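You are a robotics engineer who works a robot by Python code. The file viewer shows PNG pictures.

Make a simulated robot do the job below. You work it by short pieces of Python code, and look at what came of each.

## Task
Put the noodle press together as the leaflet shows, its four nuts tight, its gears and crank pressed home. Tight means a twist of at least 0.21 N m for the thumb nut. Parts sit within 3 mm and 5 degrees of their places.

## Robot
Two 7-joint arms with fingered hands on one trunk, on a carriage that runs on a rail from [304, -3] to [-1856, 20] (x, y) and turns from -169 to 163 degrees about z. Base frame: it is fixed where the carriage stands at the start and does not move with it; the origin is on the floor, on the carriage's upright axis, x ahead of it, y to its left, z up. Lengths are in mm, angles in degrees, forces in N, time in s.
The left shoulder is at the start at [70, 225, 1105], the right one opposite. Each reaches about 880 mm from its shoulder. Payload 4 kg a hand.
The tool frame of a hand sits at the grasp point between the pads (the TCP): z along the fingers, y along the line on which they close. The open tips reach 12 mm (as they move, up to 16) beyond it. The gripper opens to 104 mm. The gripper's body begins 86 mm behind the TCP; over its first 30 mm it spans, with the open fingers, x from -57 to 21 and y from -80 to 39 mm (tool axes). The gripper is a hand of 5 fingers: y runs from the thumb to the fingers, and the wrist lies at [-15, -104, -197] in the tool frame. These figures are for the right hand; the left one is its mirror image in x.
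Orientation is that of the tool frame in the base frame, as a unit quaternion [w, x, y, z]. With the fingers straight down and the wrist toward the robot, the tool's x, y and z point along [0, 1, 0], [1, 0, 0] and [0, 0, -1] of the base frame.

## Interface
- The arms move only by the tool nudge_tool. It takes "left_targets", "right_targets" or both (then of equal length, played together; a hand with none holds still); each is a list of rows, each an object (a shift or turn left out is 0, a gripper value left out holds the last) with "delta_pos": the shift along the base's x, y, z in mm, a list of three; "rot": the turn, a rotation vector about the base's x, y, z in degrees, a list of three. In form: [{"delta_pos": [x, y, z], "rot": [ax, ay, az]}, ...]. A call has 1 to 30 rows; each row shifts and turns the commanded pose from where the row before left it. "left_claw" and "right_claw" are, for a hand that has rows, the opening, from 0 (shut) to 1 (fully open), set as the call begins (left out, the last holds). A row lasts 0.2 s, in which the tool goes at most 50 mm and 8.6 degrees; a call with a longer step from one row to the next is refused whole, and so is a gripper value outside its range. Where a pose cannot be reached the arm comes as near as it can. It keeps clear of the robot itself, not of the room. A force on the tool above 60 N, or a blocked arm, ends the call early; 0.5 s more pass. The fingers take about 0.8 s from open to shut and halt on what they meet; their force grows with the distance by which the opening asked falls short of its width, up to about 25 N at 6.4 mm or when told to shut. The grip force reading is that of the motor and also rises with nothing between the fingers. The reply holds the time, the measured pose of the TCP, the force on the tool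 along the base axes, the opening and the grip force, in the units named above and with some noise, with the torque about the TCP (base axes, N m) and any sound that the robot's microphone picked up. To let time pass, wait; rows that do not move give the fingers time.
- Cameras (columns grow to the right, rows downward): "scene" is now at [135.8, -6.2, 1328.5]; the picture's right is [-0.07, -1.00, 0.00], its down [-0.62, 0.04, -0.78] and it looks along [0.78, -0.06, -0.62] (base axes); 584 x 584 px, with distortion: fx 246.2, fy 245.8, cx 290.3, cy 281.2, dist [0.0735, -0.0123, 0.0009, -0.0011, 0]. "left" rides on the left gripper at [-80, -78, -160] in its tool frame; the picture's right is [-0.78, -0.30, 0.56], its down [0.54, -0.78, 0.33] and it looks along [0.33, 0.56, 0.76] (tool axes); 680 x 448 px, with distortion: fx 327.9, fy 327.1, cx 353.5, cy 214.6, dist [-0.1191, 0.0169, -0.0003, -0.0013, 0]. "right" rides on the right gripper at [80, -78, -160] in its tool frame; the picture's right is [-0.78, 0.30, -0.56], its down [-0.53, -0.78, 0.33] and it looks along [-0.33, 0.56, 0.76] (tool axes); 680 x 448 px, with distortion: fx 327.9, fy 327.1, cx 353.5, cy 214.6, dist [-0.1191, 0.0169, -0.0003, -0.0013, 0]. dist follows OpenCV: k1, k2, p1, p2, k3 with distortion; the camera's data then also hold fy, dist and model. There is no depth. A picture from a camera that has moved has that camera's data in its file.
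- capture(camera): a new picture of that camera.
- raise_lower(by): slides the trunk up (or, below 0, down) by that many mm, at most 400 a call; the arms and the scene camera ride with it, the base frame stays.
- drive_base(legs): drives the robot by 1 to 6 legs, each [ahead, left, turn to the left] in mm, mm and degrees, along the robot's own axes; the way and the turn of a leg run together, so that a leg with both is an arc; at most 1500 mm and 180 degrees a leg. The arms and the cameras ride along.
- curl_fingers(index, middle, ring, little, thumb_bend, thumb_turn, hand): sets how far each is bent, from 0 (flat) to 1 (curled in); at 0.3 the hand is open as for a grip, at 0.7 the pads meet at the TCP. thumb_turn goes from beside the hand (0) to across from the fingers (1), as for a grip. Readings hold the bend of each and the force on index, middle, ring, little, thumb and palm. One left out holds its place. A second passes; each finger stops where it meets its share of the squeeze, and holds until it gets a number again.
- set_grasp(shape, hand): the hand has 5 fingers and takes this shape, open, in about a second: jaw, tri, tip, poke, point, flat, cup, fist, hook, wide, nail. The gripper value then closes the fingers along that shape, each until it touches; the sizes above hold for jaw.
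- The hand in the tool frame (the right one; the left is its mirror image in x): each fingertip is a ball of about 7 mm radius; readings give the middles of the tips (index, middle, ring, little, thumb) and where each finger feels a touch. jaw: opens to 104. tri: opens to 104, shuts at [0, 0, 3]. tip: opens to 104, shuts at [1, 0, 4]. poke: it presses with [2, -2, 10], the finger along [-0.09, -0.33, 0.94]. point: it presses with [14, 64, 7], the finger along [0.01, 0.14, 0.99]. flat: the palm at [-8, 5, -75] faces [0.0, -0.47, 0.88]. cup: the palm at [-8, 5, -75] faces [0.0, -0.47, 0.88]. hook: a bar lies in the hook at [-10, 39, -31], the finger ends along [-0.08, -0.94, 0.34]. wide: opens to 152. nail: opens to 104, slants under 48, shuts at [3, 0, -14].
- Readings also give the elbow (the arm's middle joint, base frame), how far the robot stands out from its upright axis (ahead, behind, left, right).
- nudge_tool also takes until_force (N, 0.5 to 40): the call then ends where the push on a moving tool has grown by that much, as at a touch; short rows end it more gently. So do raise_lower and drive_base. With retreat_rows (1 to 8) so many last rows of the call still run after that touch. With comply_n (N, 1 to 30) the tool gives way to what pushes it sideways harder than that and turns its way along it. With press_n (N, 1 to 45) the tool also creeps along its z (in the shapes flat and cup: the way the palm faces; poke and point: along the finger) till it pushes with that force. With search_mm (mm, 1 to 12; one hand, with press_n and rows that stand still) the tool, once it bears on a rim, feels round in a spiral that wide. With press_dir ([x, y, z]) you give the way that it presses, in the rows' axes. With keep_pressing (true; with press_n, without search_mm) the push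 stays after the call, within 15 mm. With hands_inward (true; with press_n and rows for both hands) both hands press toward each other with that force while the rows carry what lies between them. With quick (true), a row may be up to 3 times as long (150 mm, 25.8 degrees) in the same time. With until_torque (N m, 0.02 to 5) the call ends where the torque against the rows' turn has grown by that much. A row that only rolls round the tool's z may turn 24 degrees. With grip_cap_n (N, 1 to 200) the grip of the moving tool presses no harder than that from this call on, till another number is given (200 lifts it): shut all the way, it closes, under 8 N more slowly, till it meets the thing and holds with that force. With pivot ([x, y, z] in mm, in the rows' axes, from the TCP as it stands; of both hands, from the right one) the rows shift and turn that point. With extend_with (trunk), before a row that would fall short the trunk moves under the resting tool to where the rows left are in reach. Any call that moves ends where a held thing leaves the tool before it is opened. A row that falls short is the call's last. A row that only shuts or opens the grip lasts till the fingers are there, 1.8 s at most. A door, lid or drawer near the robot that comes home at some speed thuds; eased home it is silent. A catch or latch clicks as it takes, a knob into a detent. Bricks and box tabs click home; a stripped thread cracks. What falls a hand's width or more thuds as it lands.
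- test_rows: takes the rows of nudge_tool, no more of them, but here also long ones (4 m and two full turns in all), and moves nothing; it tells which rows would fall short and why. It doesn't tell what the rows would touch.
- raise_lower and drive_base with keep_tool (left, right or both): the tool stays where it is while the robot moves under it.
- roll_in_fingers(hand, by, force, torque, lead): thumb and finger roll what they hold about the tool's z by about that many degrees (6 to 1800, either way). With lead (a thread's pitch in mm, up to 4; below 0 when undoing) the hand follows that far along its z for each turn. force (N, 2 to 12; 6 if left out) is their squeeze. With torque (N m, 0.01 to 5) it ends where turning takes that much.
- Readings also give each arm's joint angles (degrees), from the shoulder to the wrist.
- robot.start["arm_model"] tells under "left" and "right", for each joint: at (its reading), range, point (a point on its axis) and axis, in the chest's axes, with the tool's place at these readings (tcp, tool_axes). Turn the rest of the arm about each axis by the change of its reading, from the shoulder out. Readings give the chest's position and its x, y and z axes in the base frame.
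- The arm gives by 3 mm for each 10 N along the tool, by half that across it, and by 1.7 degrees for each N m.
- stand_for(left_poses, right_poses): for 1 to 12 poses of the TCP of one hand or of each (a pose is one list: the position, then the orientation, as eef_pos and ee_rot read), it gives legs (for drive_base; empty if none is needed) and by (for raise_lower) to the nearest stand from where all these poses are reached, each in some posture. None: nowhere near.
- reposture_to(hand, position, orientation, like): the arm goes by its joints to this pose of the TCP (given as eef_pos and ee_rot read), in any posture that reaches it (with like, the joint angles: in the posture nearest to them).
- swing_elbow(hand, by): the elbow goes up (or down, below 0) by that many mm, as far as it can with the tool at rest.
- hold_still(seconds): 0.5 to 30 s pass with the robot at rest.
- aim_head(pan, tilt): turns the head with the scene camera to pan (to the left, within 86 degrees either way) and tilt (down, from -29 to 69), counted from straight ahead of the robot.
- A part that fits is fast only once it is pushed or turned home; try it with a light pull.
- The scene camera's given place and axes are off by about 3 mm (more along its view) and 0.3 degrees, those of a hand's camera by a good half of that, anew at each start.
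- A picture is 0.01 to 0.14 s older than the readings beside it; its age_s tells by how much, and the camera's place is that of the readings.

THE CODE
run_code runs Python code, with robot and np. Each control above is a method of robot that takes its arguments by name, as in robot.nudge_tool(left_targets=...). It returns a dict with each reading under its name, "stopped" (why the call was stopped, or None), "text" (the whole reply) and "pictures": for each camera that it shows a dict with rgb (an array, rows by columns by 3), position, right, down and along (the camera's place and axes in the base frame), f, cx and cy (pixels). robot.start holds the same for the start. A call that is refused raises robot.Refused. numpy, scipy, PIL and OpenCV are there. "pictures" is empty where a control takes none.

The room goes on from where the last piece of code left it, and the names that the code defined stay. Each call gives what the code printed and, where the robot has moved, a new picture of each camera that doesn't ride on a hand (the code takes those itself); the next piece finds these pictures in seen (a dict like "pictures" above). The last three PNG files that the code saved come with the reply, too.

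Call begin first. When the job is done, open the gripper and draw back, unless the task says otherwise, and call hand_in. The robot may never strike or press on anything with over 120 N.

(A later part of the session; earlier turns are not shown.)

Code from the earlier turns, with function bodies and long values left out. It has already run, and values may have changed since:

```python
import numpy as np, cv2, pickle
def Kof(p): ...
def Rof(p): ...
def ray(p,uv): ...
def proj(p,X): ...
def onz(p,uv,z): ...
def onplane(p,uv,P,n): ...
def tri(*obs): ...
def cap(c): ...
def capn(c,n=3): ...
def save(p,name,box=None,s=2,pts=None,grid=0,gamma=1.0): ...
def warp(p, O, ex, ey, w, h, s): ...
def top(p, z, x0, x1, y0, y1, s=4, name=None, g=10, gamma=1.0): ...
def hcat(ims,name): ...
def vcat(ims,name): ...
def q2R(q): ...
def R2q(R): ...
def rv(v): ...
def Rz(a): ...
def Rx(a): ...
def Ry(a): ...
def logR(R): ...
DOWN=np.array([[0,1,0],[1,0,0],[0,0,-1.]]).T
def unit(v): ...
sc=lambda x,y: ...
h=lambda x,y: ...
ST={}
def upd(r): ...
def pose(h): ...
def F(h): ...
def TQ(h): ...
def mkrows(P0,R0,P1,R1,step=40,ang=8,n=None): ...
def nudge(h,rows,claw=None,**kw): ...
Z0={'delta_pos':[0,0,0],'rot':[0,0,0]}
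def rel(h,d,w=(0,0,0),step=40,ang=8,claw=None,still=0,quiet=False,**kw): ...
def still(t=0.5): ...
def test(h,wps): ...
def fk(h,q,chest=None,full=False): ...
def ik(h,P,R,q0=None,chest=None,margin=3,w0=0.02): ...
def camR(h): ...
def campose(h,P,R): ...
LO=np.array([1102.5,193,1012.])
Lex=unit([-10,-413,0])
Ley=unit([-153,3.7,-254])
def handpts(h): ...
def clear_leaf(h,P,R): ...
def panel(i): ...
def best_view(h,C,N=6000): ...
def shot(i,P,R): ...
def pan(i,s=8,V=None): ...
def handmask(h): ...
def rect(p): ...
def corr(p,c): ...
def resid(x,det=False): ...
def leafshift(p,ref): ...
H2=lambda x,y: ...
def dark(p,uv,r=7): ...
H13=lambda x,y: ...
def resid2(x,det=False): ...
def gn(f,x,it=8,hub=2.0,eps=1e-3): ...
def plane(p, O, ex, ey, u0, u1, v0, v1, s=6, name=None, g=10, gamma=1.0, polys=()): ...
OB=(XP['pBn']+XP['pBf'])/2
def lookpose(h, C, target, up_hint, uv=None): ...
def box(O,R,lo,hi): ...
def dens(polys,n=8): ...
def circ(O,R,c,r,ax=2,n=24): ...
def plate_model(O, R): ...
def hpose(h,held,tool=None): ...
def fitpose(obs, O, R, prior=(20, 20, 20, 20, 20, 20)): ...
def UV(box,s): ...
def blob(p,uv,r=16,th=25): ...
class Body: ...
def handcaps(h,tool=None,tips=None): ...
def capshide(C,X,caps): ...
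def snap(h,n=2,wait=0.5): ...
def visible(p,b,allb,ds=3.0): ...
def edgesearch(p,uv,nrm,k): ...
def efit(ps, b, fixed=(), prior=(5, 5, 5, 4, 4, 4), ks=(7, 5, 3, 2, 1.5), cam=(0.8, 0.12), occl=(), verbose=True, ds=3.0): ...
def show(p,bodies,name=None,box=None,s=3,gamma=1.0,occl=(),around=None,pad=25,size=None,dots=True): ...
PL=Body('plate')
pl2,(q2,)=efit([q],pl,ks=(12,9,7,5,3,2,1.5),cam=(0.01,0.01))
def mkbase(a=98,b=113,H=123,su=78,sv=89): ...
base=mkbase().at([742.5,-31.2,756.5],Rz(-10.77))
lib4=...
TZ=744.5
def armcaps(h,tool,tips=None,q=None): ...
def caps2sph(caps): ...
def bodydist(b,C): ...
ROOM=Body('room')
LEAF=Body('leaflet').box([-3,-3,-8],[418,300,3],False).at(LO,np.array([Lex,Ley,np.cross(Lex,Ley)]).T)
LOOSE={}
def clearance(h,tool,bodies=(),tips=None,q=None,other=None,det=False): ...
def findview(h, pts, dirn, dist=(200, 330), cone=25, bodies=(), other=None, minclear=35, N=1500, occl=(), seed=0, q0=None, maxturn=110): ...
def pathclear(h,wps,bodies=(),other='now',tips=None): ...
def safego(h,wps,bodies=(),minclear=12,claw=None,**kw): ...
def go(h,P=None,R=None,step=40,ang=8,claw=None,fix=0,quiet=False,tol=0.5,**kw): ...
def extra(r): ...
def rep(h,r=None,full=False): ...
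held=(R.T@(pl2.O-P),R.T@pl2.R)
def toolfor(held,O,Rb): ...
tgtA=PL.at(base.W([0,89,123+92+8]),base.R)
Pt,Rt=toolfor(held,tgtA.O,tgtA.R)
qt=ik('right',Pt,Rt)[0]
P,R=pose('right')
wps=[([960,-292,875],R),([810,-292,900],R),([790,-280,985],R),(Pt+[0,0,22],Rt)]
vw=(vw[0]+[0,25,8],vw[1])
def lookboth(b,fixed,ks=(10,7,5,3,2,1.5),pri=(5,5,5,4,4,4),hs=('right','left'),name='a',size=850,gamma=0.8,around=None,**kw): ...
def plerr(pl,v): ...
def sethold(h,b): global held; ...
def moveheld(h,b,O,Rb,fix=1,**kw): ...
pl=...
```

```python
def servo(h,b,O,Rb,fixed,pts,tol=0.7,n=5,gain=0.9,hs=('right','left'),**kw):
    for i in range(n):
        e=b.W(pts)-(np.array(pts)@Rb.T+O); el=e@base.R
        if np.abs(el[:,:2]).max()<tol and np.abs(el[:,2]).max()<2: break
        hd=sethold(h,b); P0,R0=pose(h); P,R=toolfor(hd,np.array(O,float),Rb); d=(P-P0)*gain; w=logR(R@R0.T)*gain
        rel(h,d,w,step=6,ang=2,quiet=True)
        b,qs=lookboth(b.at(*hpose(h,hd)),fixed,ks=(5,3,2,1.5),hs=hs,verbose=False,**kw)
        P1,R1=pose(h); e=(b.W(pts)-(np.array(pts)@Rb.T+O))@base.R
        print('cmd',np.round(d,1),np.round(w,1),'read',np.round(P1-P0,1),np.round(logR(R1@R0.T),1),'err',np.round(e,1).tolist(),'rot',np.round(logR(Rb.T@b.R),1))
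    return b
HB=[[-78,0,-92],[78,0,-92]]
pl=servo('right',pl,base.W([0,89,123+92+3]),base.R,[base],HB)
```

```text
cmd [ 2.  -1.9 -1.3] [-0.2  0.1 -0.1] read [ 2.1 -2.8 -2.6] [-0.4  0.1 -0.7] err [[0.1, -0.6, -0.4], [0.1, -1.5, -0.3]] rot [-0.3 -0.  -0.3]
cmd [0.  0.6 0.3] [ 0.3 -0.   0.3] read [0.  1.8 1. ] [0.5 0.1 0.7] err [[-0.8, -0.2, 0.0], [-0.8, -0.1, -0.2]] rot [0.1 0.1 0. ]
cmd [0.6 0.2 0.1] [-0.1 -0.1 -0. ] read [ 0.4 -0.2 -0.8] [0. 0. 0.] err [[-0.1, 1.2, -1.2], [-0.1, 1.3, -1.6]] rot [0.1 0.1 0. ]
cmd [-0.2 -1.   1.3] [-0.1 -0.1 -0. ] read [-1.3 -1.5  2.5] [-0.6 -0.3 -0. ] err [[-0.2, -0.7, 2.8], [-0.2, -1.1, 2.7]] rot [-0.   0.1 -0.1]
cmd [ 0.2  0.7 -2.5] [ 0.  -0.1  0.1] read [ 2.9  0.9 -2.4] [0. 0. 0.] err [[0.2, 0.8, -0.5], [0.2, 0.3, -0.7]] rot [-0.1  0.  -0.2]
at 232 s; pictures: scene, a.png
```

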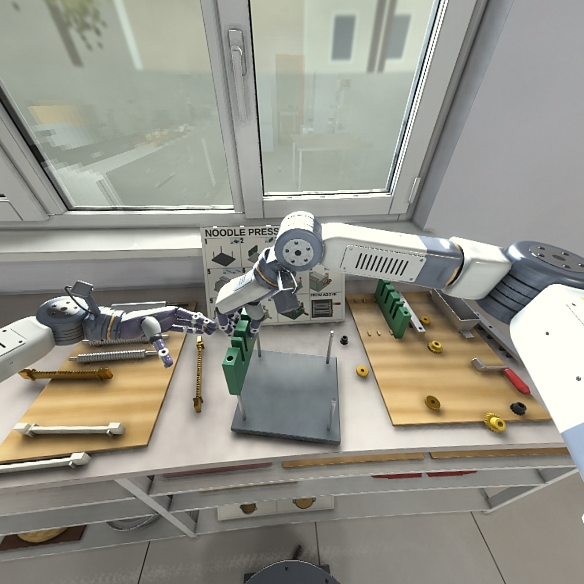

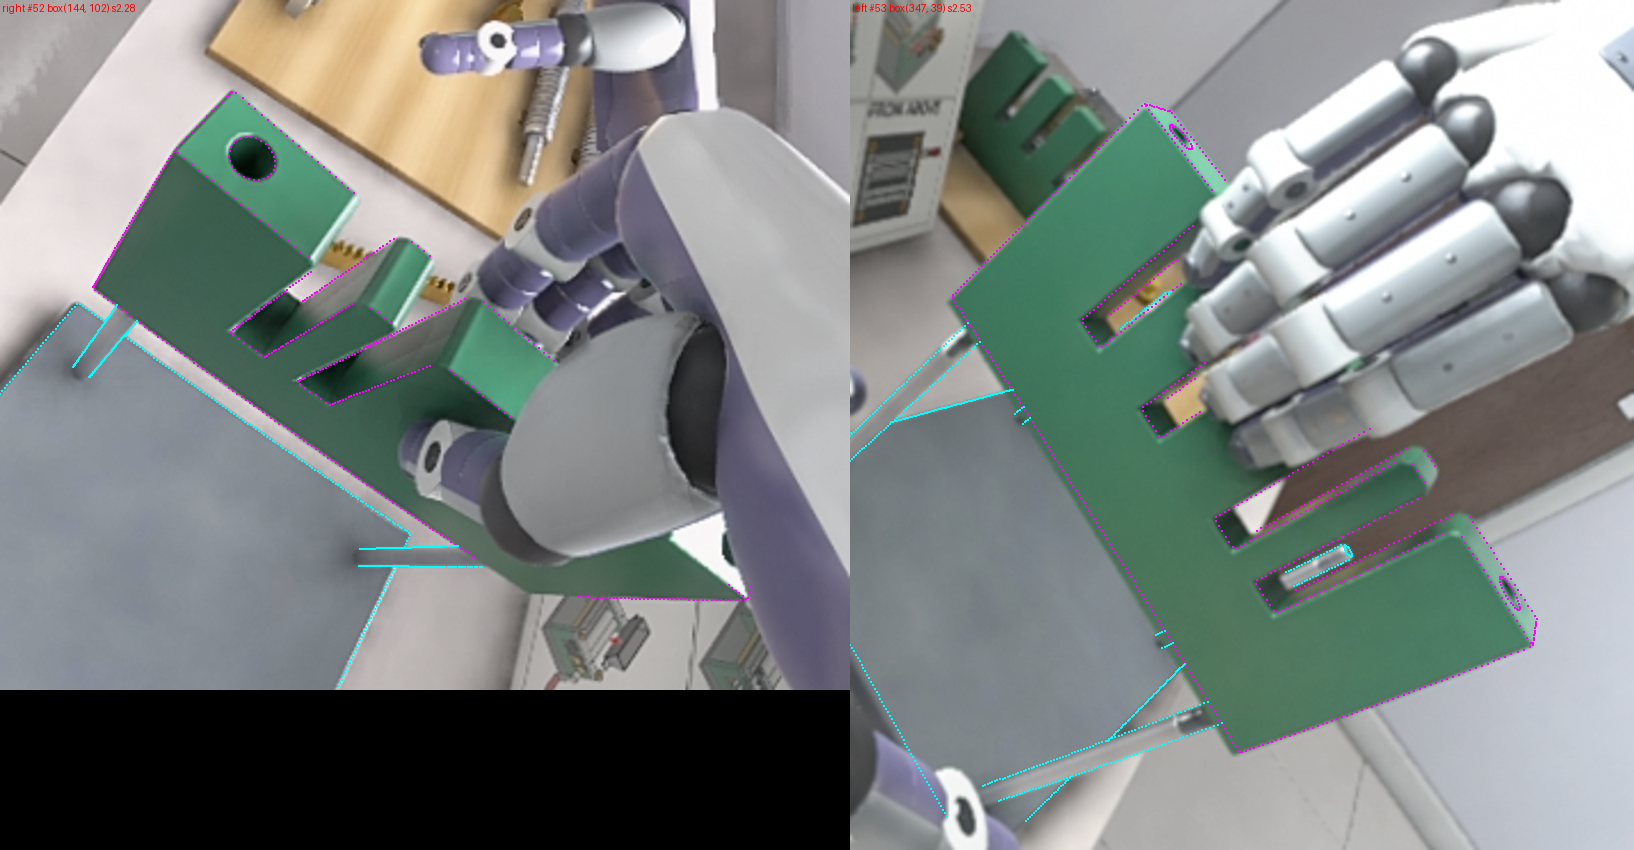

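```python
hd=sethold('right',pl)
r=rel('right',[0,0,-16],step=2.5,until_force=4)
pl,qs=lookboth(pl.at(*hpose('right',hd)),[base],ks=(6,4,3,2,1.5),size=700); plerr(pl,89); rep('right')
```

```text
r P[754.3, 57.8, 933.1] F[-1.0, 0.6, -6.0] T[-0.03, 0.06, 0.04] gap 10.3 ff[14.6, 5.2, 2.3, 1.5, 23.8]
efit d [ 2.53 -0.83  0.26  0.32 -0.08  0.11] sd [0.25 0.35 0.42 0.17 0.13 0.13] inl 533/652 fixed 281/403 cam [[1.2, -0.1, -0.8, -0.1, 0.1, 0.0], [2.4, 0.4, 1.4, -0.0, 0.3, -0.0]]
bottom holes rel stud tops [[ -0.36   0.47 -13.47]
 [ -0.37   0.28 -13.39]] rot [ 0.22 -0.03 -0.07]
r P[754.3, 57.7, 933.1] F[-0.8, -0.4, -7.6] T[0.01, 0.03, 0.0] gap 10.3 ff[14.3, 4.9, 2.2, 1.6, 23.2]
at 234 s; pictures: scene, a.png
```

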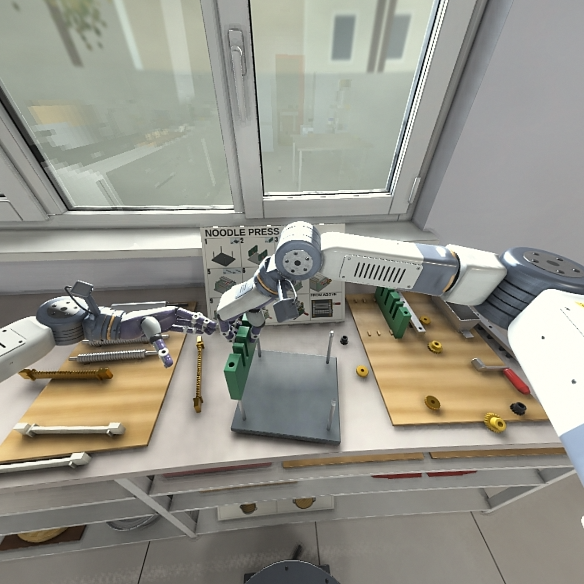

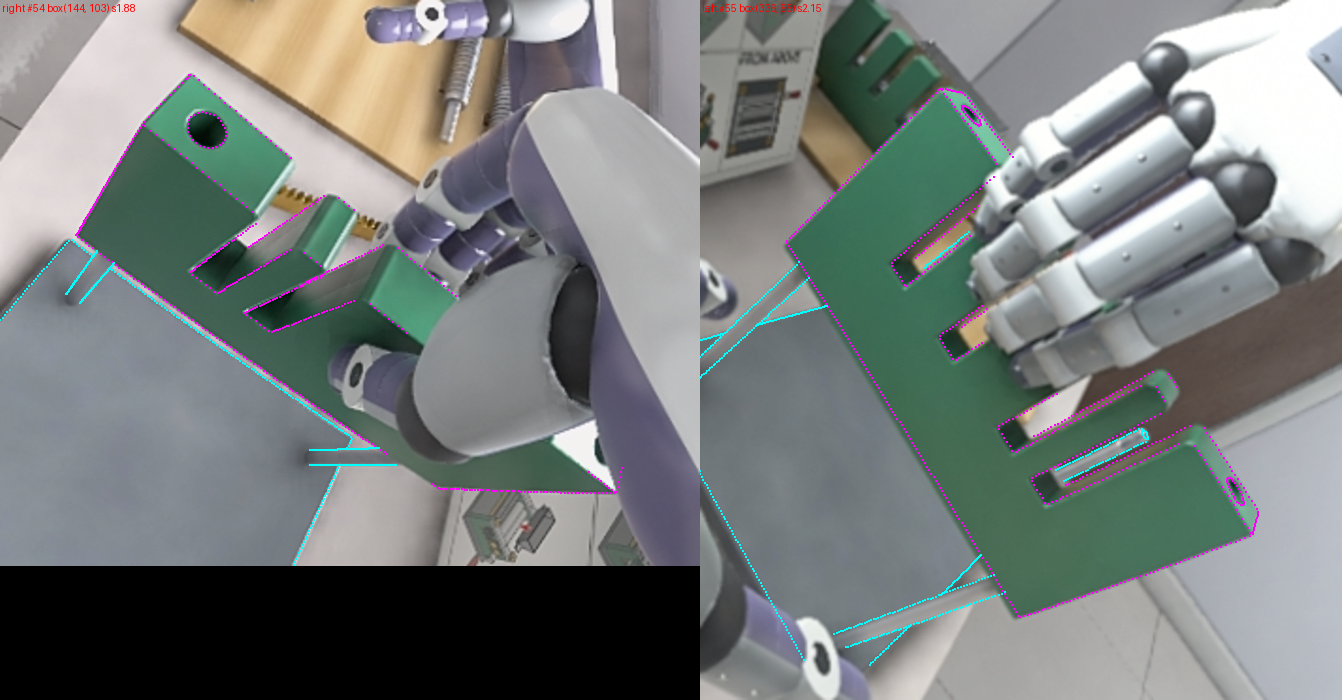

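```python
rel('left',[0,55,15],quiet=True)
hd=sethold('right',pl); z0=pose('right')[0][2]; zend=z0-(123-13.4)
for k in range(4):
    dz=min(35,pose('right')[0][2]-zend+5)
    r=rel('right',[0,0,-dz],step=4,until_force=8)
    if r['stopped']: break
pl,qs=lookboth(pl.at(*hpose('right',hd)),[base],ks=(6,4,3,2,1.5),size=700); plerr(pl,89); rep('right')
```

```text
r P[755.3, 56.3, 898.1] F[0.9, -0.7, -6.6] T[-0.02, 0.0, -0.04] gap 9.8 ff[13.5, 4.9, 2.8, 1.6, 22.7]
r P[756.3, 58.5, 864.2] F[1.5, -0.4, -6.4] T[-0.02, 0.03, 0.05] gap 9.8 ff[13.3, 4.7, 2.8, 2.0, 23.1]
r P[755.8, 58.0, 827.7] F[1.4, -0.4, -5.9] T[0.0, 0.05, 0.05] gap 9.8 ff[12.2, 4.9, 2.1, 1.8, 21.4]
r P[756.3, 58.0, 827.6] F[1.9, -0.4, -4.0] T[0.03, -0.01, -0.09] gap 9.4 ff[14.7, 4.1, 2.3, 2.0, 23.2]
   STOP=stopped in row 3 (right hand) by asked force :: 
efit d [-0.49 -1.01 -1.57 -0.82  0.33  0.85] sd [0.19 0.38 0.39 0.18 0.17 0.14] inl 541/623 fixed 161/283 cam [[0.9, 0.7, -0.5, -0.0, 0.1, 0.0], [1.6, -0.2, 0.5, 0.1, 0.2, -0.1]]
bottom holes rel stud tops [[  -0.56   -0.76 -120.51]
 [  -0.56    0.12 -120.47]] rot [-0.32 -0.01  0.32]
r P[756.3, 58.0, 827.6] F[2.1, 0.3, -2.7] T[-0.05, 0.02, -0.03] gap 9.4 ff[14.8, 4.2, 2.2, 2.0, 23.2]
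at 243 s; pictures: scene, a.png
```

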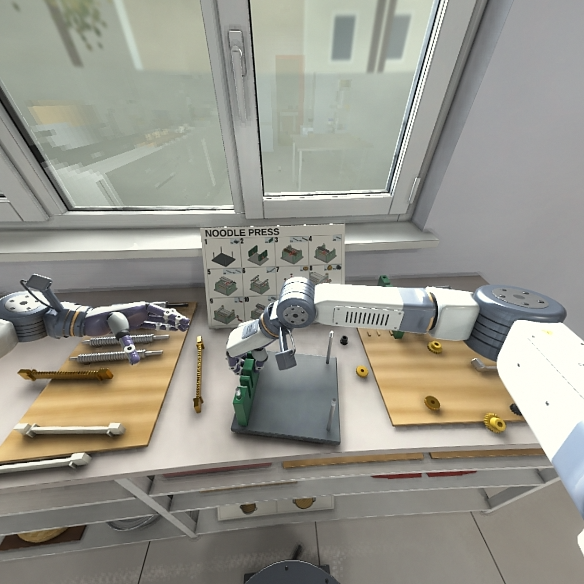

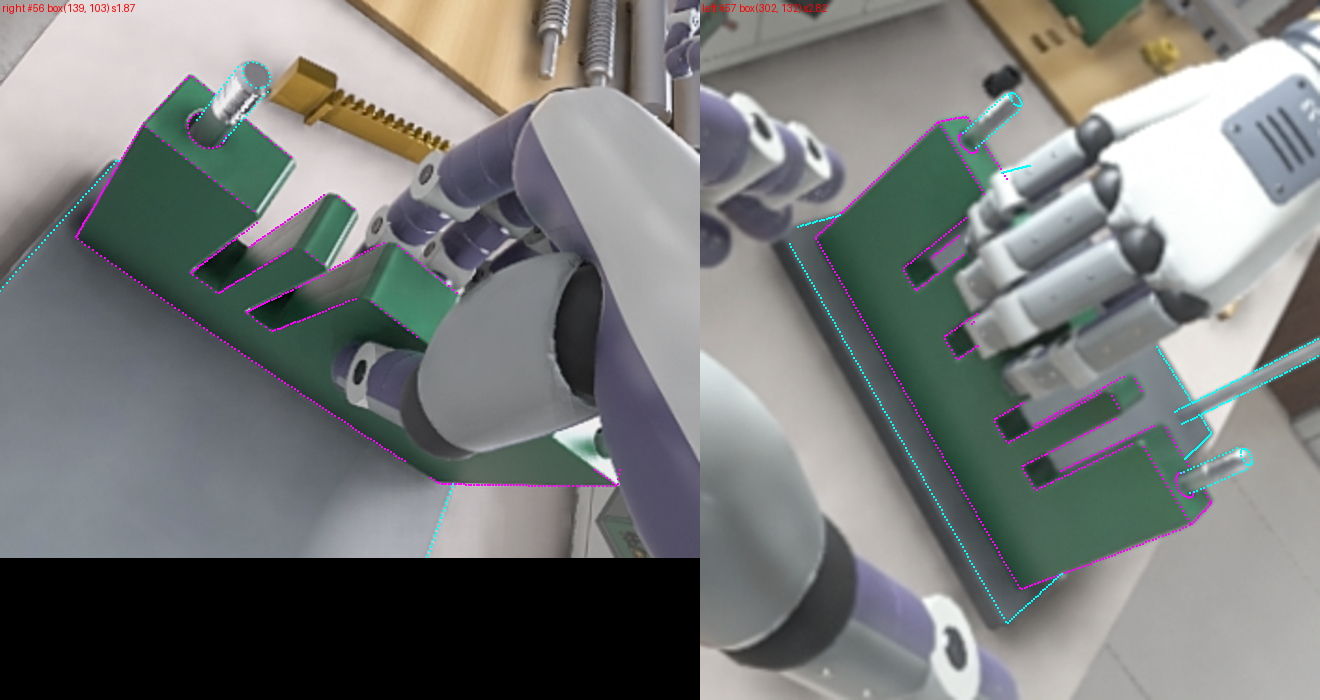

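```python
r=nudge('right',[Z0]*3,claw=0.36); rep('right',r)
rel('right',[0,0,75],step=15,quiet=True)
base=mkbase(97.3,112.3,121).at([742.5,-31.2,758.6],Rz(-10.77))
plL=PL.at(base.W([0,89,92]),base.R)
plL,qs=lookboth(plL,[base],ks=(4,3,2,1.5),pri=(2,2,2,.5,.5,.5),size=700); print(base.L(plL.O),logR(base.R.T@plL.R))
del LOOSE['plateB']; plB=PL.at(OB,Rz(-0.6)); RB=Rz(89.4)@DOWN
safego('right',[([770,20,960],pose('right')[1]),([850,-340,950],RB),([960.5,-355,885],RB)],[base,plL,plB])
plB,qs=lookboth(plB,[],hs=('right',),ks=(4,3,2,1.5),pri=(3,3,1,.1,.1,2),cam=(0.01,0.01),name='b'); print(plB.O,logR(plB.R)); rep('right',full=True)
```

```text
r P[757.7, 57.7, 826.9] F[-0.9, 0.1, -0.2] T[-0.01, -0.02, 0.01] gap 36.4 ff[0.0, 0.0, 0.0, 0.0, 0.0]
efit d [-0.21  0.64  0.04 -0.15 -0.03  0.26] sd [0.21 0.4  0.42 0.19 0.18 0.16] inl 611/755 fixed 247/333 cam [[-0.1, 0.4, -0.4, -0.0, 0.1, -0.0], [1.2, 0.0, 0.3, 0.0, 0.3, -0.1]]
[-0.21 89.64 92.04] [-0.15 -0.03  0.26]
path {'plate': 30.6} ikerr 0.0 q [ 83.  33. -73.  28. 113. -95. -94.]
efit d [-0.   -0.3  -0.33 -0.04 -0.   -0.08] sd [0.14 0.21 0.63 0.09 0.09 0.18] inl 286/306 fixed 0/0 cam [[0.0, -0.0, -0.0, 0.0, 0.0, 0.0]]
[ 959.74 -355.19  844.77] [-0.04 -0.   -0.68]
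r P[963.3, -351.7, 888.9] F[0.6, 0.5, -0.5] T[-0.01, 0.01, 0.03] gap 36.4 ff[0.0, 0.1, 0.0, 0.0, 0.0]
   j[82.9, 31.8, -69.1, 26.0, 108.6, -95.9, -94.3] z[-0.004, -0.006, -1.0] y[0.01, 1.0, -0.006] elbow[661.5, -394.3, 1080.8]
   tips[[6.1, 26.0, 4.2], [-11.6, 25.9, 4.1], [-28.0, 26.3, 0.1], [-43.1, 28.6, -12.1], [-0.2, -27.7, 3.3]]
at 254 s; pictures: scene, a.png, b.png
```

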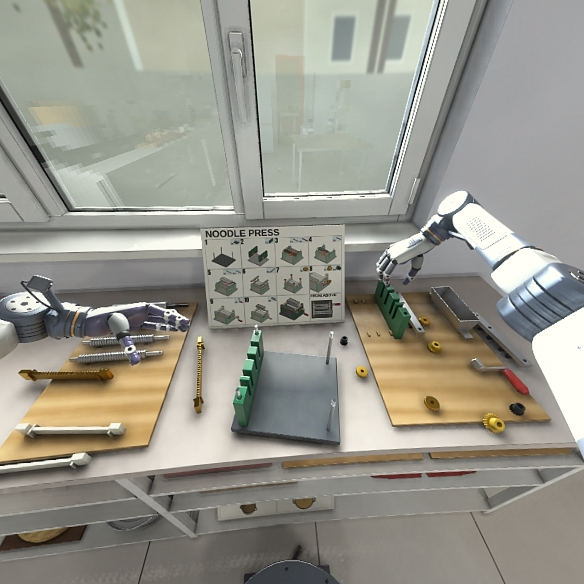

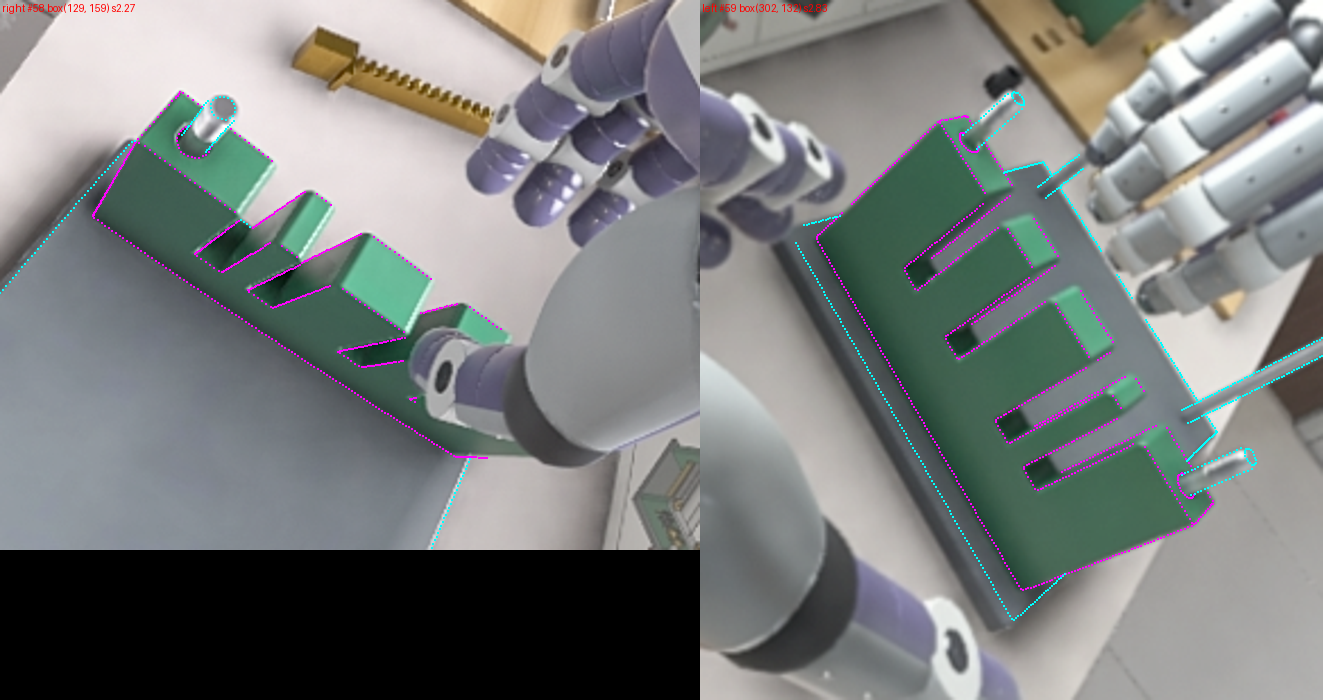

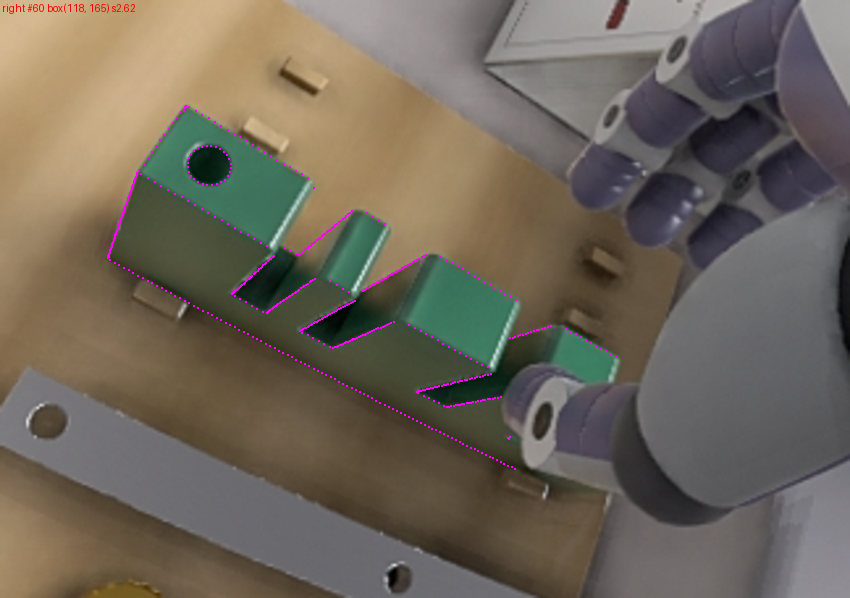

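```python
Pg=plB.W([-0.5,0,-27])
go('right',Pg+[0,0,50],RB,fix=1,quiet=True)
r=go('right',Pg,RB,step=10,until_force=5)
r=go('right',Pg,RB,fix=1,quiet=True)
r=nudge('right',[Z0]*4,claw=0.0); rep('right',r,True)
hd=sethold('right',plB)
r=rel('right',[0,0,25],step=4,still=1)
pl,qs=lookboth(PL.at(*hpose('right',hd)),[],hs=('right',),ks=(14,10,7,5,3,2,1.5),cam=(0.01,0.01))
print(pl.L(pose('right')[0]))
```

```text
r P[956.6, -355.3, 819.4] F[0.2, 0.1, -0.1] T[-0.01, -0.03, -0.04] gap 36.4 ff[0.0, 0.1, 0.1, 0.0, 0.0]
r P[959.6, -356.2, 816.2] F[0.5, 0.1, 0.7] T[-0.01, -0.01, 0.26] gap 12.5 ff[10.7, 5.2, 4.6, 3.3, 23.7]
   j[77.0, 29.0, -67.3, 19.9, 106.9, -92.2, -101.6] z[-0.0, -0.004, -1.0] y[0.004, 1.0, -0.004] elbow[668.5, -381.7, 1048.2]
   tips[[6.5, 13.4, 5.1], [-11.0, 13.3, 3.0], [-26.6, 14.4, -0.1], [-43.6, 13.4, -11.8], [1.4, -14.9, 3.2]]
r P[960.1, -354.6, 842.7] F[-0.1, 0.0, -7.0] T[0.03, -0.03, -0.02] gap 12.8 ff[12.7, 8.3, 3.8, 0.4, 21.8]
efit d [-1.83  1.29 -1.26 -2.14 -1.36 -4.51] sd [0.15 0.25 0.47 0.17 0.21 0.13] inl 256/274 fixed 0/0 cam [[0.0, 0.0, -0.0, 0.0, 0.0, -0.0]]
[  1.17  -1.04 -27.51]
at 264 s; pictures: scene, a.png
```

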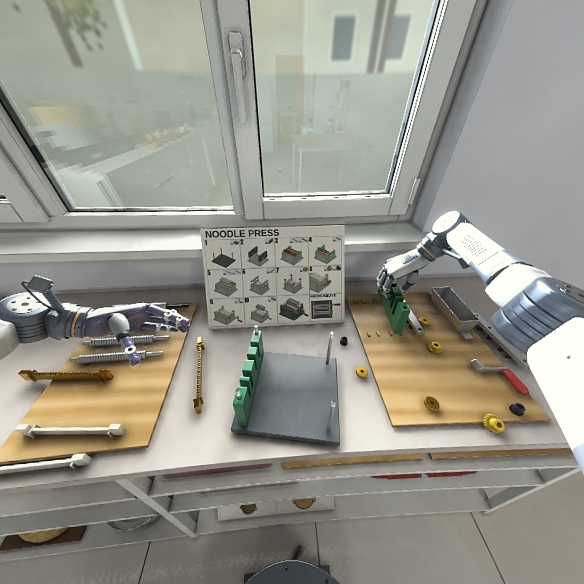

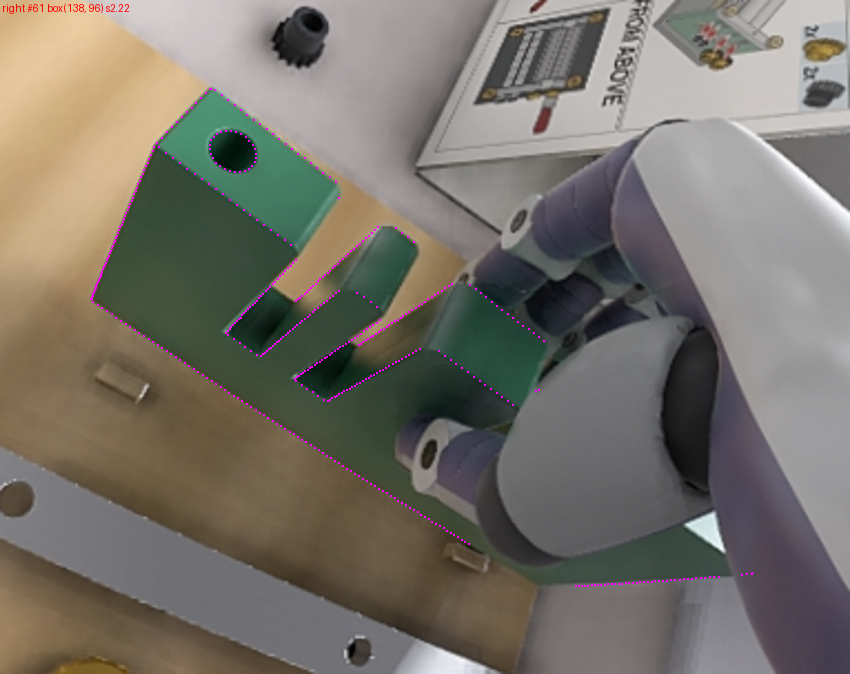

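```python
def plerr(pl,v): print('bottom holes rel stud tops',np.round(base.L(pl.W([[-78,0,-92],[78,0,-92]]))-[[-78,v,121],[78,v,121]],1).tolist(),'rot',logR(base.R.T@pl.R))
hd=sethold('right',pl)
tgt=PL.at(base.W([0,-89,121+92+8]),base.R); Pt,Rt=toolfor(hd,tgt.O,tgt.R); qt=ik('right',Pt,Rt)[0]
P,R=pose('right')
safego('right',[([950,-352,880],R),([810,-300,915],R),([780,-260,985],Rt),(Pt+[0,0,18],Rt)],[base,plL],step=30)
vw=findview('left',np.r_[tgt.W([[-90,10,-92],[90,10,-92],[-90,10,0],[90,10,0]]),base.W([[-78,-89,80],[78,-89,80]])],base.R@[0,1,0.45],dist=(250,350),bodies=[base,tgt,plL],other=armcaps('right',(Pt,Rt),q=qt)[:-2],N=2500,minclear=45,occl=[plL])
safego('left',[(pose('left')[0]+[0,0,60],pose('left')[1]),vw],[base,plL,PL.at(*hpose('right',hd))])
pl,qs=lookboth(PL.at(*hpose('right',hd)),[base,plL],size=700); plerr(pl,-89)
```

```text
path {} ikerr 0.0 q [ 80.  55. -68. 119. 107. -69. -22.]
view [766.  -1. 904.] rot [-25.  20. -58.] cam [ 746.   60. 1085.] q [ 75.  36. -75.  99. 106. -64.   7.] {'base': 52.5, 'plate': 47.7, 'other': 54.6}
path {'base': 16.4, 'plate': 42.1} ikerr 0.0 q [ 75.  36. -75.  99. 106. -64.   7.]
efit d [-0.1  -2.21 -0.57  2.26  0.79  2.39] sd [0.24 0.32 0.36 0.18 0.15 0.16] inl 422/549 fixed 490/685 cam [[0.3, 0.1, 0.8, -0.0, 0.1, 0.1], [1.7, -0.2, 0.7, 0.0, 0.1, -0.1]]
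bottom holes rel stud tops [[-1.7, -1.7, 27.8], [-1.9, 5.1, 26.1]] rot [2.26 0.67 2.46]
at 273 s; pictures: scene, a.png
```

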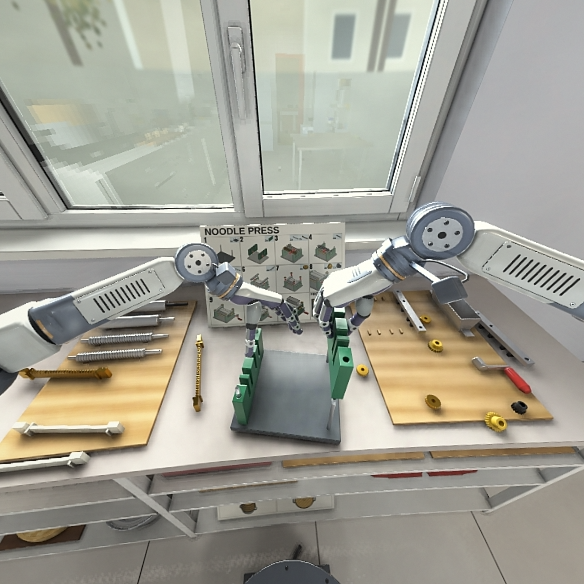

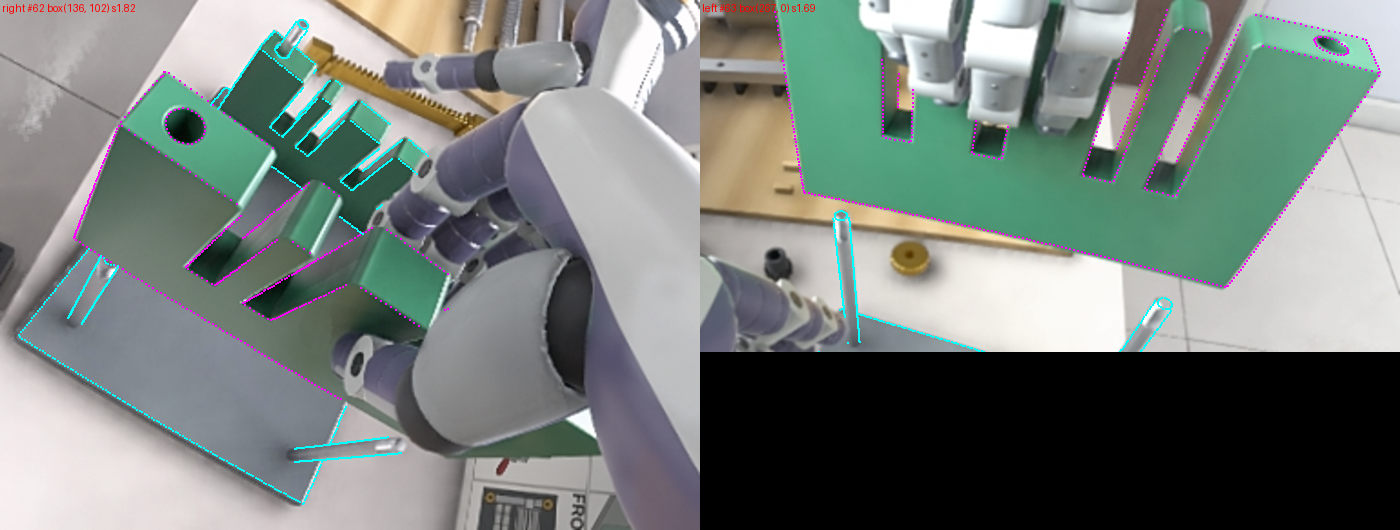

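```python
rel('left',[0,15,8],quiet=True)
pl=moveheld('right',pl,base.W([0,-89,121+92+9]),base.R,step=8,ang=2,fix=0)
pl,qs=lookboth(pl,[base,plL],ks=(7,5,3,2,1.5),size=700); plerr(pl,-89)
pl=servo('right',pl,base.W([0,-89,121+92+3]),base.R,[base,plL],HB,tol=0.9,gain=0.75,n=6,size=700); rep('right')
```

```text
efit d [-0.87  0.82 -0.43  0.58 -0.66 -0.21] sd [0.24 0.31 0.37 0.18 0.13 0.16] inl 458/580 fixed 528/766 cam [[-0.6, -0.1, 0.5, -0.0, 0.1, 0.1], [0.4, -0.5, 0.7, 0.1, 0.1, -0.1]]
bottom holes rel stud tops [[1.7, 0.9, 7.4], [1.7, -0.4, 9.2]] rot [ 0.25 -0.65 -0.49]
cmd [-0.7  0.2 -4. ] [-0.1  0.5  0.4] read [-0.5  0.6 -5.6] [0.  0.5 0.5] err [[0.5, -0.1, 0.7], [0.5, -0.3, 1.1]] rot [ 0.2 -0.2 -0.1]
r P[727.8, -119.7, 947.9] F[0.7, -0.6, -7.0] T[-0.01, 0.0, -0.02] gap 12.1 ff[11.3, 4.3, 2.5, 2.7, 19.3]
at 276 s; pictures: scene, a.png
```

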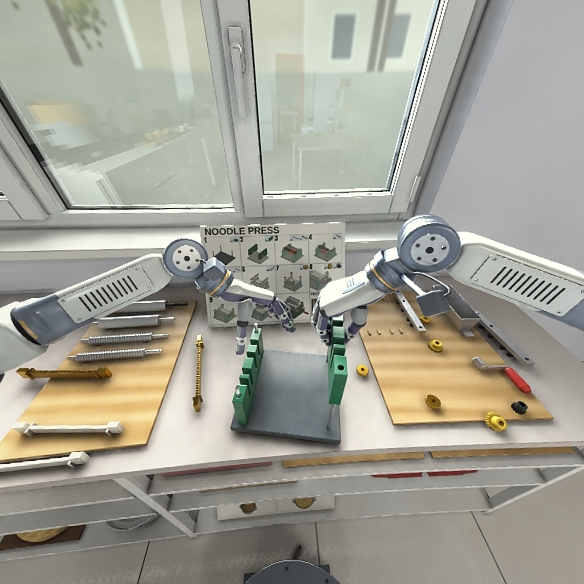

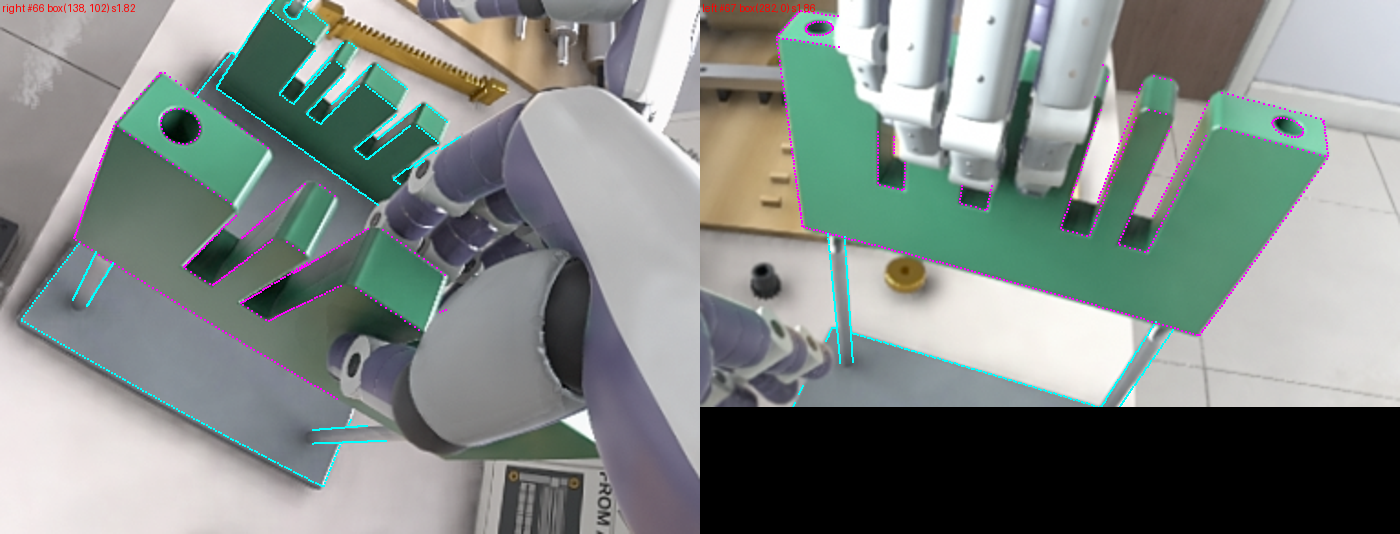

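```python
hd=sethold('right',pl)
r=rel('right',[0,0,-17],step=2.5,until_force=4)
pl,qs=lookboth(pl.at(*hpose('right',hd)),[base,plL],ks=(6,4,3,2,1.5),size=700); plerr(pl,-89)
zb=base.L(pl.W([[-78,0,-92],[78,0,-92]]))[:,2]
if not r['stopped'] and zb.max()<113:
    rel('left',[0,70,50],quiet=True)
    hd=sethold('right',pl); zend=pose('right')[0][2]-zb.mean()
    for k in range(4):
        dz=min(35,pose('right')[0][2]-zend+5)
        r=rel('right',[0,0,-dz],step=4,until_force=8)
        if r['stopped']: break
    pl,qs=lookboth(pl.at(*hpose('right',hd)),[base,plL],ks=(6,4,3,2,1.5),size=700); plerr(pl,-89); rep('right')
```

```text
r P[726.6, -118.9, 932.6] F[0.0, -1.0, -7.6] T[-0.04, 0.02, 0.04] gap 12.0 ff[10.9, 3.9, 2.4, 3.1, 20.0]
efit d [ 1.17 -0.05 -1.34 -0.16 -0.08 -0.07] sd [0.24 0.31 0.37 0.18 0.14 0.16] inl 458/582 fixed 477/703 cam [[-0.3, -0.9, 0.6, 0.1, 0.1, 0.1], [0.4, -0.5, 0.8, 0.1, 0.1, -0.1]]
bottom holes rel stud tops [[0.4, 0.1, -13.0], [0.4, -0.3, -12.5]] rot [-0.08 -0.16 -0.13]
r P[727.7, -118.4, 930.1] F[-0.4, -0.1, -4.0] T[-0.07, 0.03, 0.09] gap 11.5 ff[11.2, 5.2, 2.4, 3.7, 20.6]
   STOP=stopped in row 3 (right hand) by asked force :: 
efit d [-1.55 -1.15  0.92  0.15  0.21 -0.11] sd [0.24 0.34 0.37 0.19 0.16 0.17] inl 508/603 fixed 688/923 cam [[0.3, 0.5, 0.9, -0.0, 0.1, 0.0], [0.9, -0.2, 0.5, 0.1, 0.1, -0.1]]
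bottom holes rel stud tops [[-0.3, 0.2, -14.2], [-0.3, -0.5, -14.3]] rot [ 0.06  0.05 -0.25]
r P[727.3, -118.6, 930.1] F[1.2, -0.1, -4.1] T[0.01, -0.01, 0.03] gap 11.5 ff[11.3, 5.3, 2.3, 3.5, 20.4]
at 281 s; pictures: scene, a.png
```

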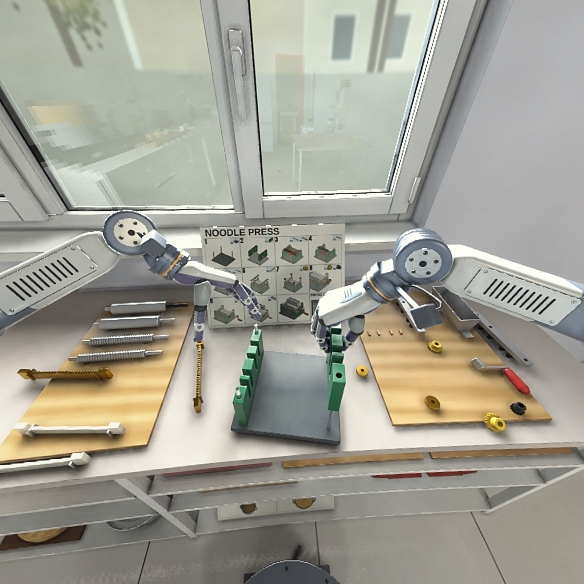

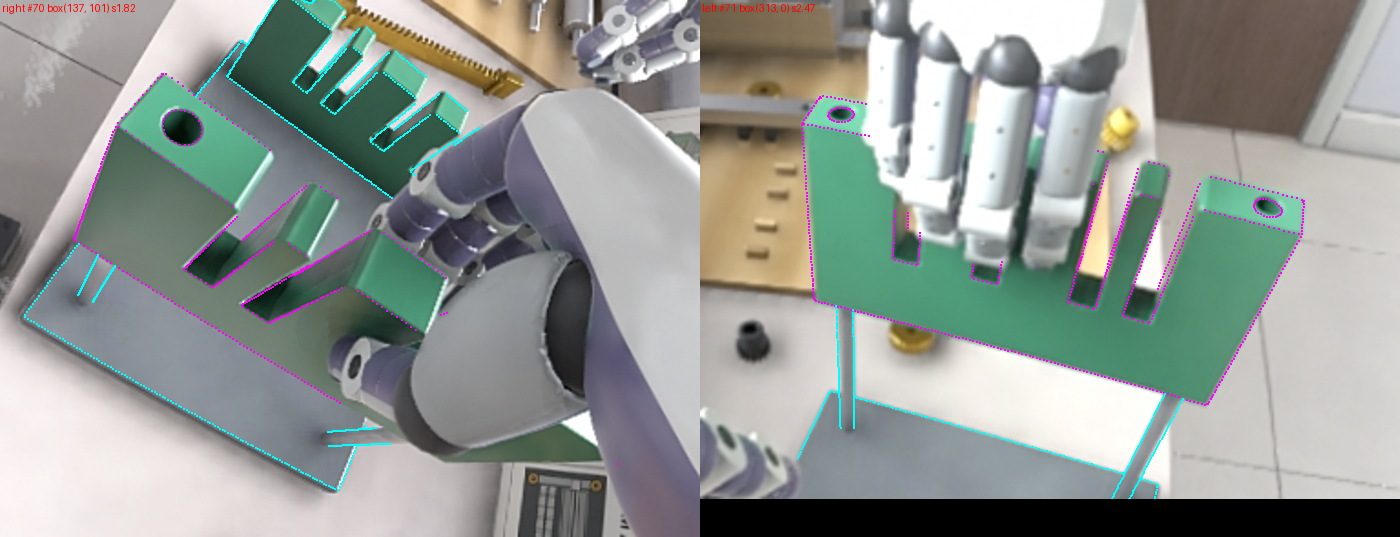

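```python
def circrows(rad,turns,dz,ax=None,n=8,down=(0,0,-1)):
    a=base.R[:,0] if ax is None else ax[0]; b=base.R[:,1] if ax is None else ax[1]
    N=int(turns*n); pts=[np.zeros(3)]+[rad*(np.cos(2*np.pi*k/n)*a+np.sin(2*np.pi*k/n)*b)+np.array(down)*dz*(k+1)/(N+1) for k in range(N)]+[np.array(down)*dz]
    return [{'delta_pos':(pts[i+1]-pts[i]).tolist(),'rot':[0,0,0]} for i in range(len(pts)-1)]
hd=sethold('right',pl)
r=nudge('right',circrows(1.4,2,8),until_force=9); rep('right',r)
still(0.5); rep('right')
```

```text
r P[727.2, -118.6, 929.8] F[0.0, 0.8, -4.1] T[-0.06, 0.03, 0.09] gap 12.0 ff[11.9, 5.0, 1.7, 3.4, 20.5]
   STOP=stopped in row 12 (right hand) by asked force :: 
r P[727.3, -118.6, 929.8] F[0.0, -0.9, -4.3] T[-0.02, 0.06, 0.05] gap 12.0 ff[11.8, 4.9, 1.8, 3.4, 20.4]
at 285 s; pictures: scene
```

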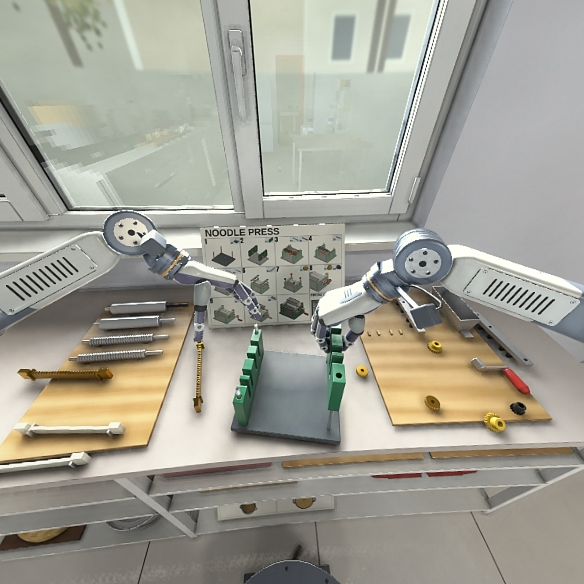

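```python
for k in range(4):
    hd=sethold('right',pl)
    rel('right',[0,0,4],step=2,quiet=True)
    pl,qs=lookboth(pl.at(*hpose('right',hd)),[base,plL],ks=(4,3,2,1.5),size=700,verbose=False); plerr(pl,-89); rep('right')
    hd=sethold('right',pl); P,R=toolfor(hd,base.W([0.2,-89,base.L(pl.O)[2]]),base.R); P0,R0=pose('right')
    rel('right',(P-P0)*0.8,logR(R@R0.T)*0.8,quiet=True)
    r=rel('right',[0,0,-14],step=2.5,until_force=6)
    pl,qs=lookboth(pl.at(*hpose('right',hd)),[base,plL],ks=(4,3,2,1.5),size=700,verbose=False); plerr(pl,-89)
    if not r['stopped']: break
```

```text
bottom holes rel stud tops [[1.2, -0.2, -13.0], [1.1, -1.9, -10.9]] rot [-0.43 -0.76 -0.65]
r P[728.3, -120.3, 933.4] F[-0.1, 0.2, -7.3] T[-0.01, -0.02, 0.03] gap 11.5 ff[11.8, 4.6, 2.1, 1.6, 18.6]
r P[727.4, -119.6, 919.8] F[-0.4, -0.5, -7.2] T[-0.04, -0.02, -0.02] gap 12.2 ff[11.7, 5.8, 2.3, 1.2, 18.9]
bottom holes rel stud tops [[0.7, -0.2, -25.4], [0.7, -0.8, -25.6]] rot [-0.63  0.1  -0.2 ]
at 288 s; pictures: scene, a.png
```

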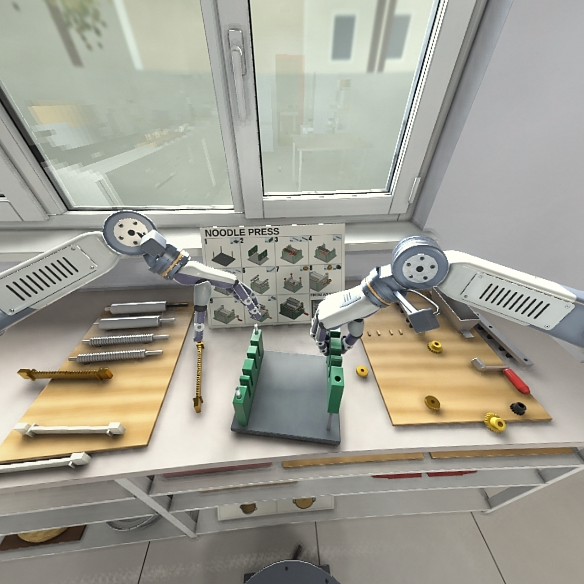

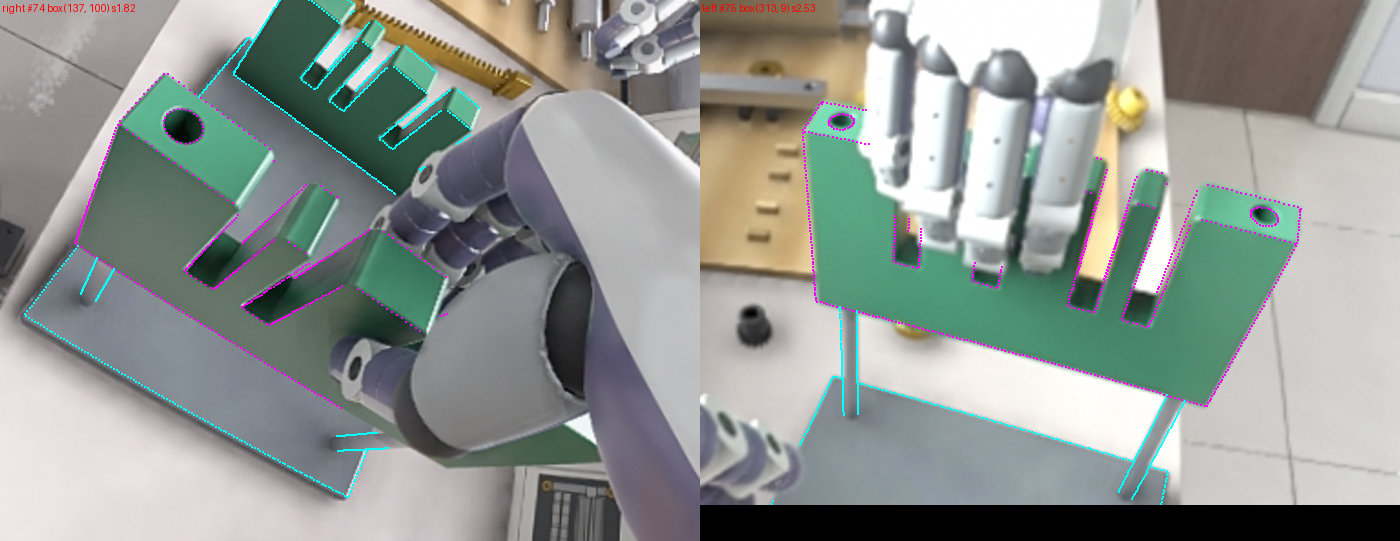

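```python
hd=sethold('right',pl); zend=pose('right')[0][2]-(121-25.5)
for k in range(4):
    dz=min(35,pose('right')[0][2]-zend+5)
    r=rel('right',[0,0,-dz],step=4,until_force=8)
    if r['stopped']: break
pl,qs=lookboth(pl.at(*hpose('right',hd)),[base,plL],ks=(6,4,3,2,1.5),size=700); plerr(pl,-89); rep('right')
if base.L(pl.O)[2]<94.5:
    r=nudge('right',[Z0]*3,claw=0.36); rel('right',[0,0,80],step=15,quiet=True)
    plR,qs=lookboth(PL.at(base.W([0,-89,92]),base.R),[base,plL],ks=(4,3,2,1.5),pri=(2,2,2,.5,.5,.5),size=700); print(base.L(plR.O),logR(base.R.T@plR.R))
```

```text
r P[729.4, -120.5, 883.7] F[-0.3, 0.2, -6.5] T[0.02, 0.01, -0.03] gap 12.1 ff[11.6, 4.5, 2.1, 2.5, 19.1]
r P[727.1, -119.4, 849.8] F[-0.4, 0.3, -6.9] T[0.03, 0.0, 0.01] gap 12.1 ff[12.2, 4.8, 2.4, 1.7, 18.9]
r P[727.0, -119.7, 823.9] F[0.3, 0.4, -3.4] T[-0.01, 0.0, -0.11] gap 12.2 ff[13.6, 5.7, 2.5, 1.6, 20.0]
   STOP=stopped in row 8 (right hand) by asked force :: 
efit d [-0.82 -1.45  0.26  0.34  0.13  0.21] sd [0.19 0.32 0.4  0.19 0.2  0.18] inl 475/557 fixed 604/842 cam [[0.4, 0.7, -0.1, -0.0, 0.0, 0.1], [0.9, -0.3, 0.4, 0.1, 0.1, -0.1]]
bottom holes rel stud tops [[-0.5, -1.6, -121.1], [-0.5, -1.5, -121.4]] rot [-0.28  0.12  0.01]
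r P[726.9, -119.8, 824.0] F[2.2, -0.2, -5.4] T[-0.02, 0.03, -0.08] gap 12.2 ff[13.5, 6.5, 2.4, 2.2, 19.8]
efit d [-0.31 -1.06  0.21 -0.19  0.01  0.2 ] sd [0.21 0.31 0.47 0.18 0.19 0.15] inl 664/742 fixed 603/816 cam [[-0.9, 0.4, 0.1, -0.0, -0.0, 0.0], [0.7, -0.0, 0.4, 0.1, 0.1, -0.1]]
[ -0.31 -90.06  92.21] [-0.19  0.01  0.2 ]
at 301 s; pictures: scene, a.png
```

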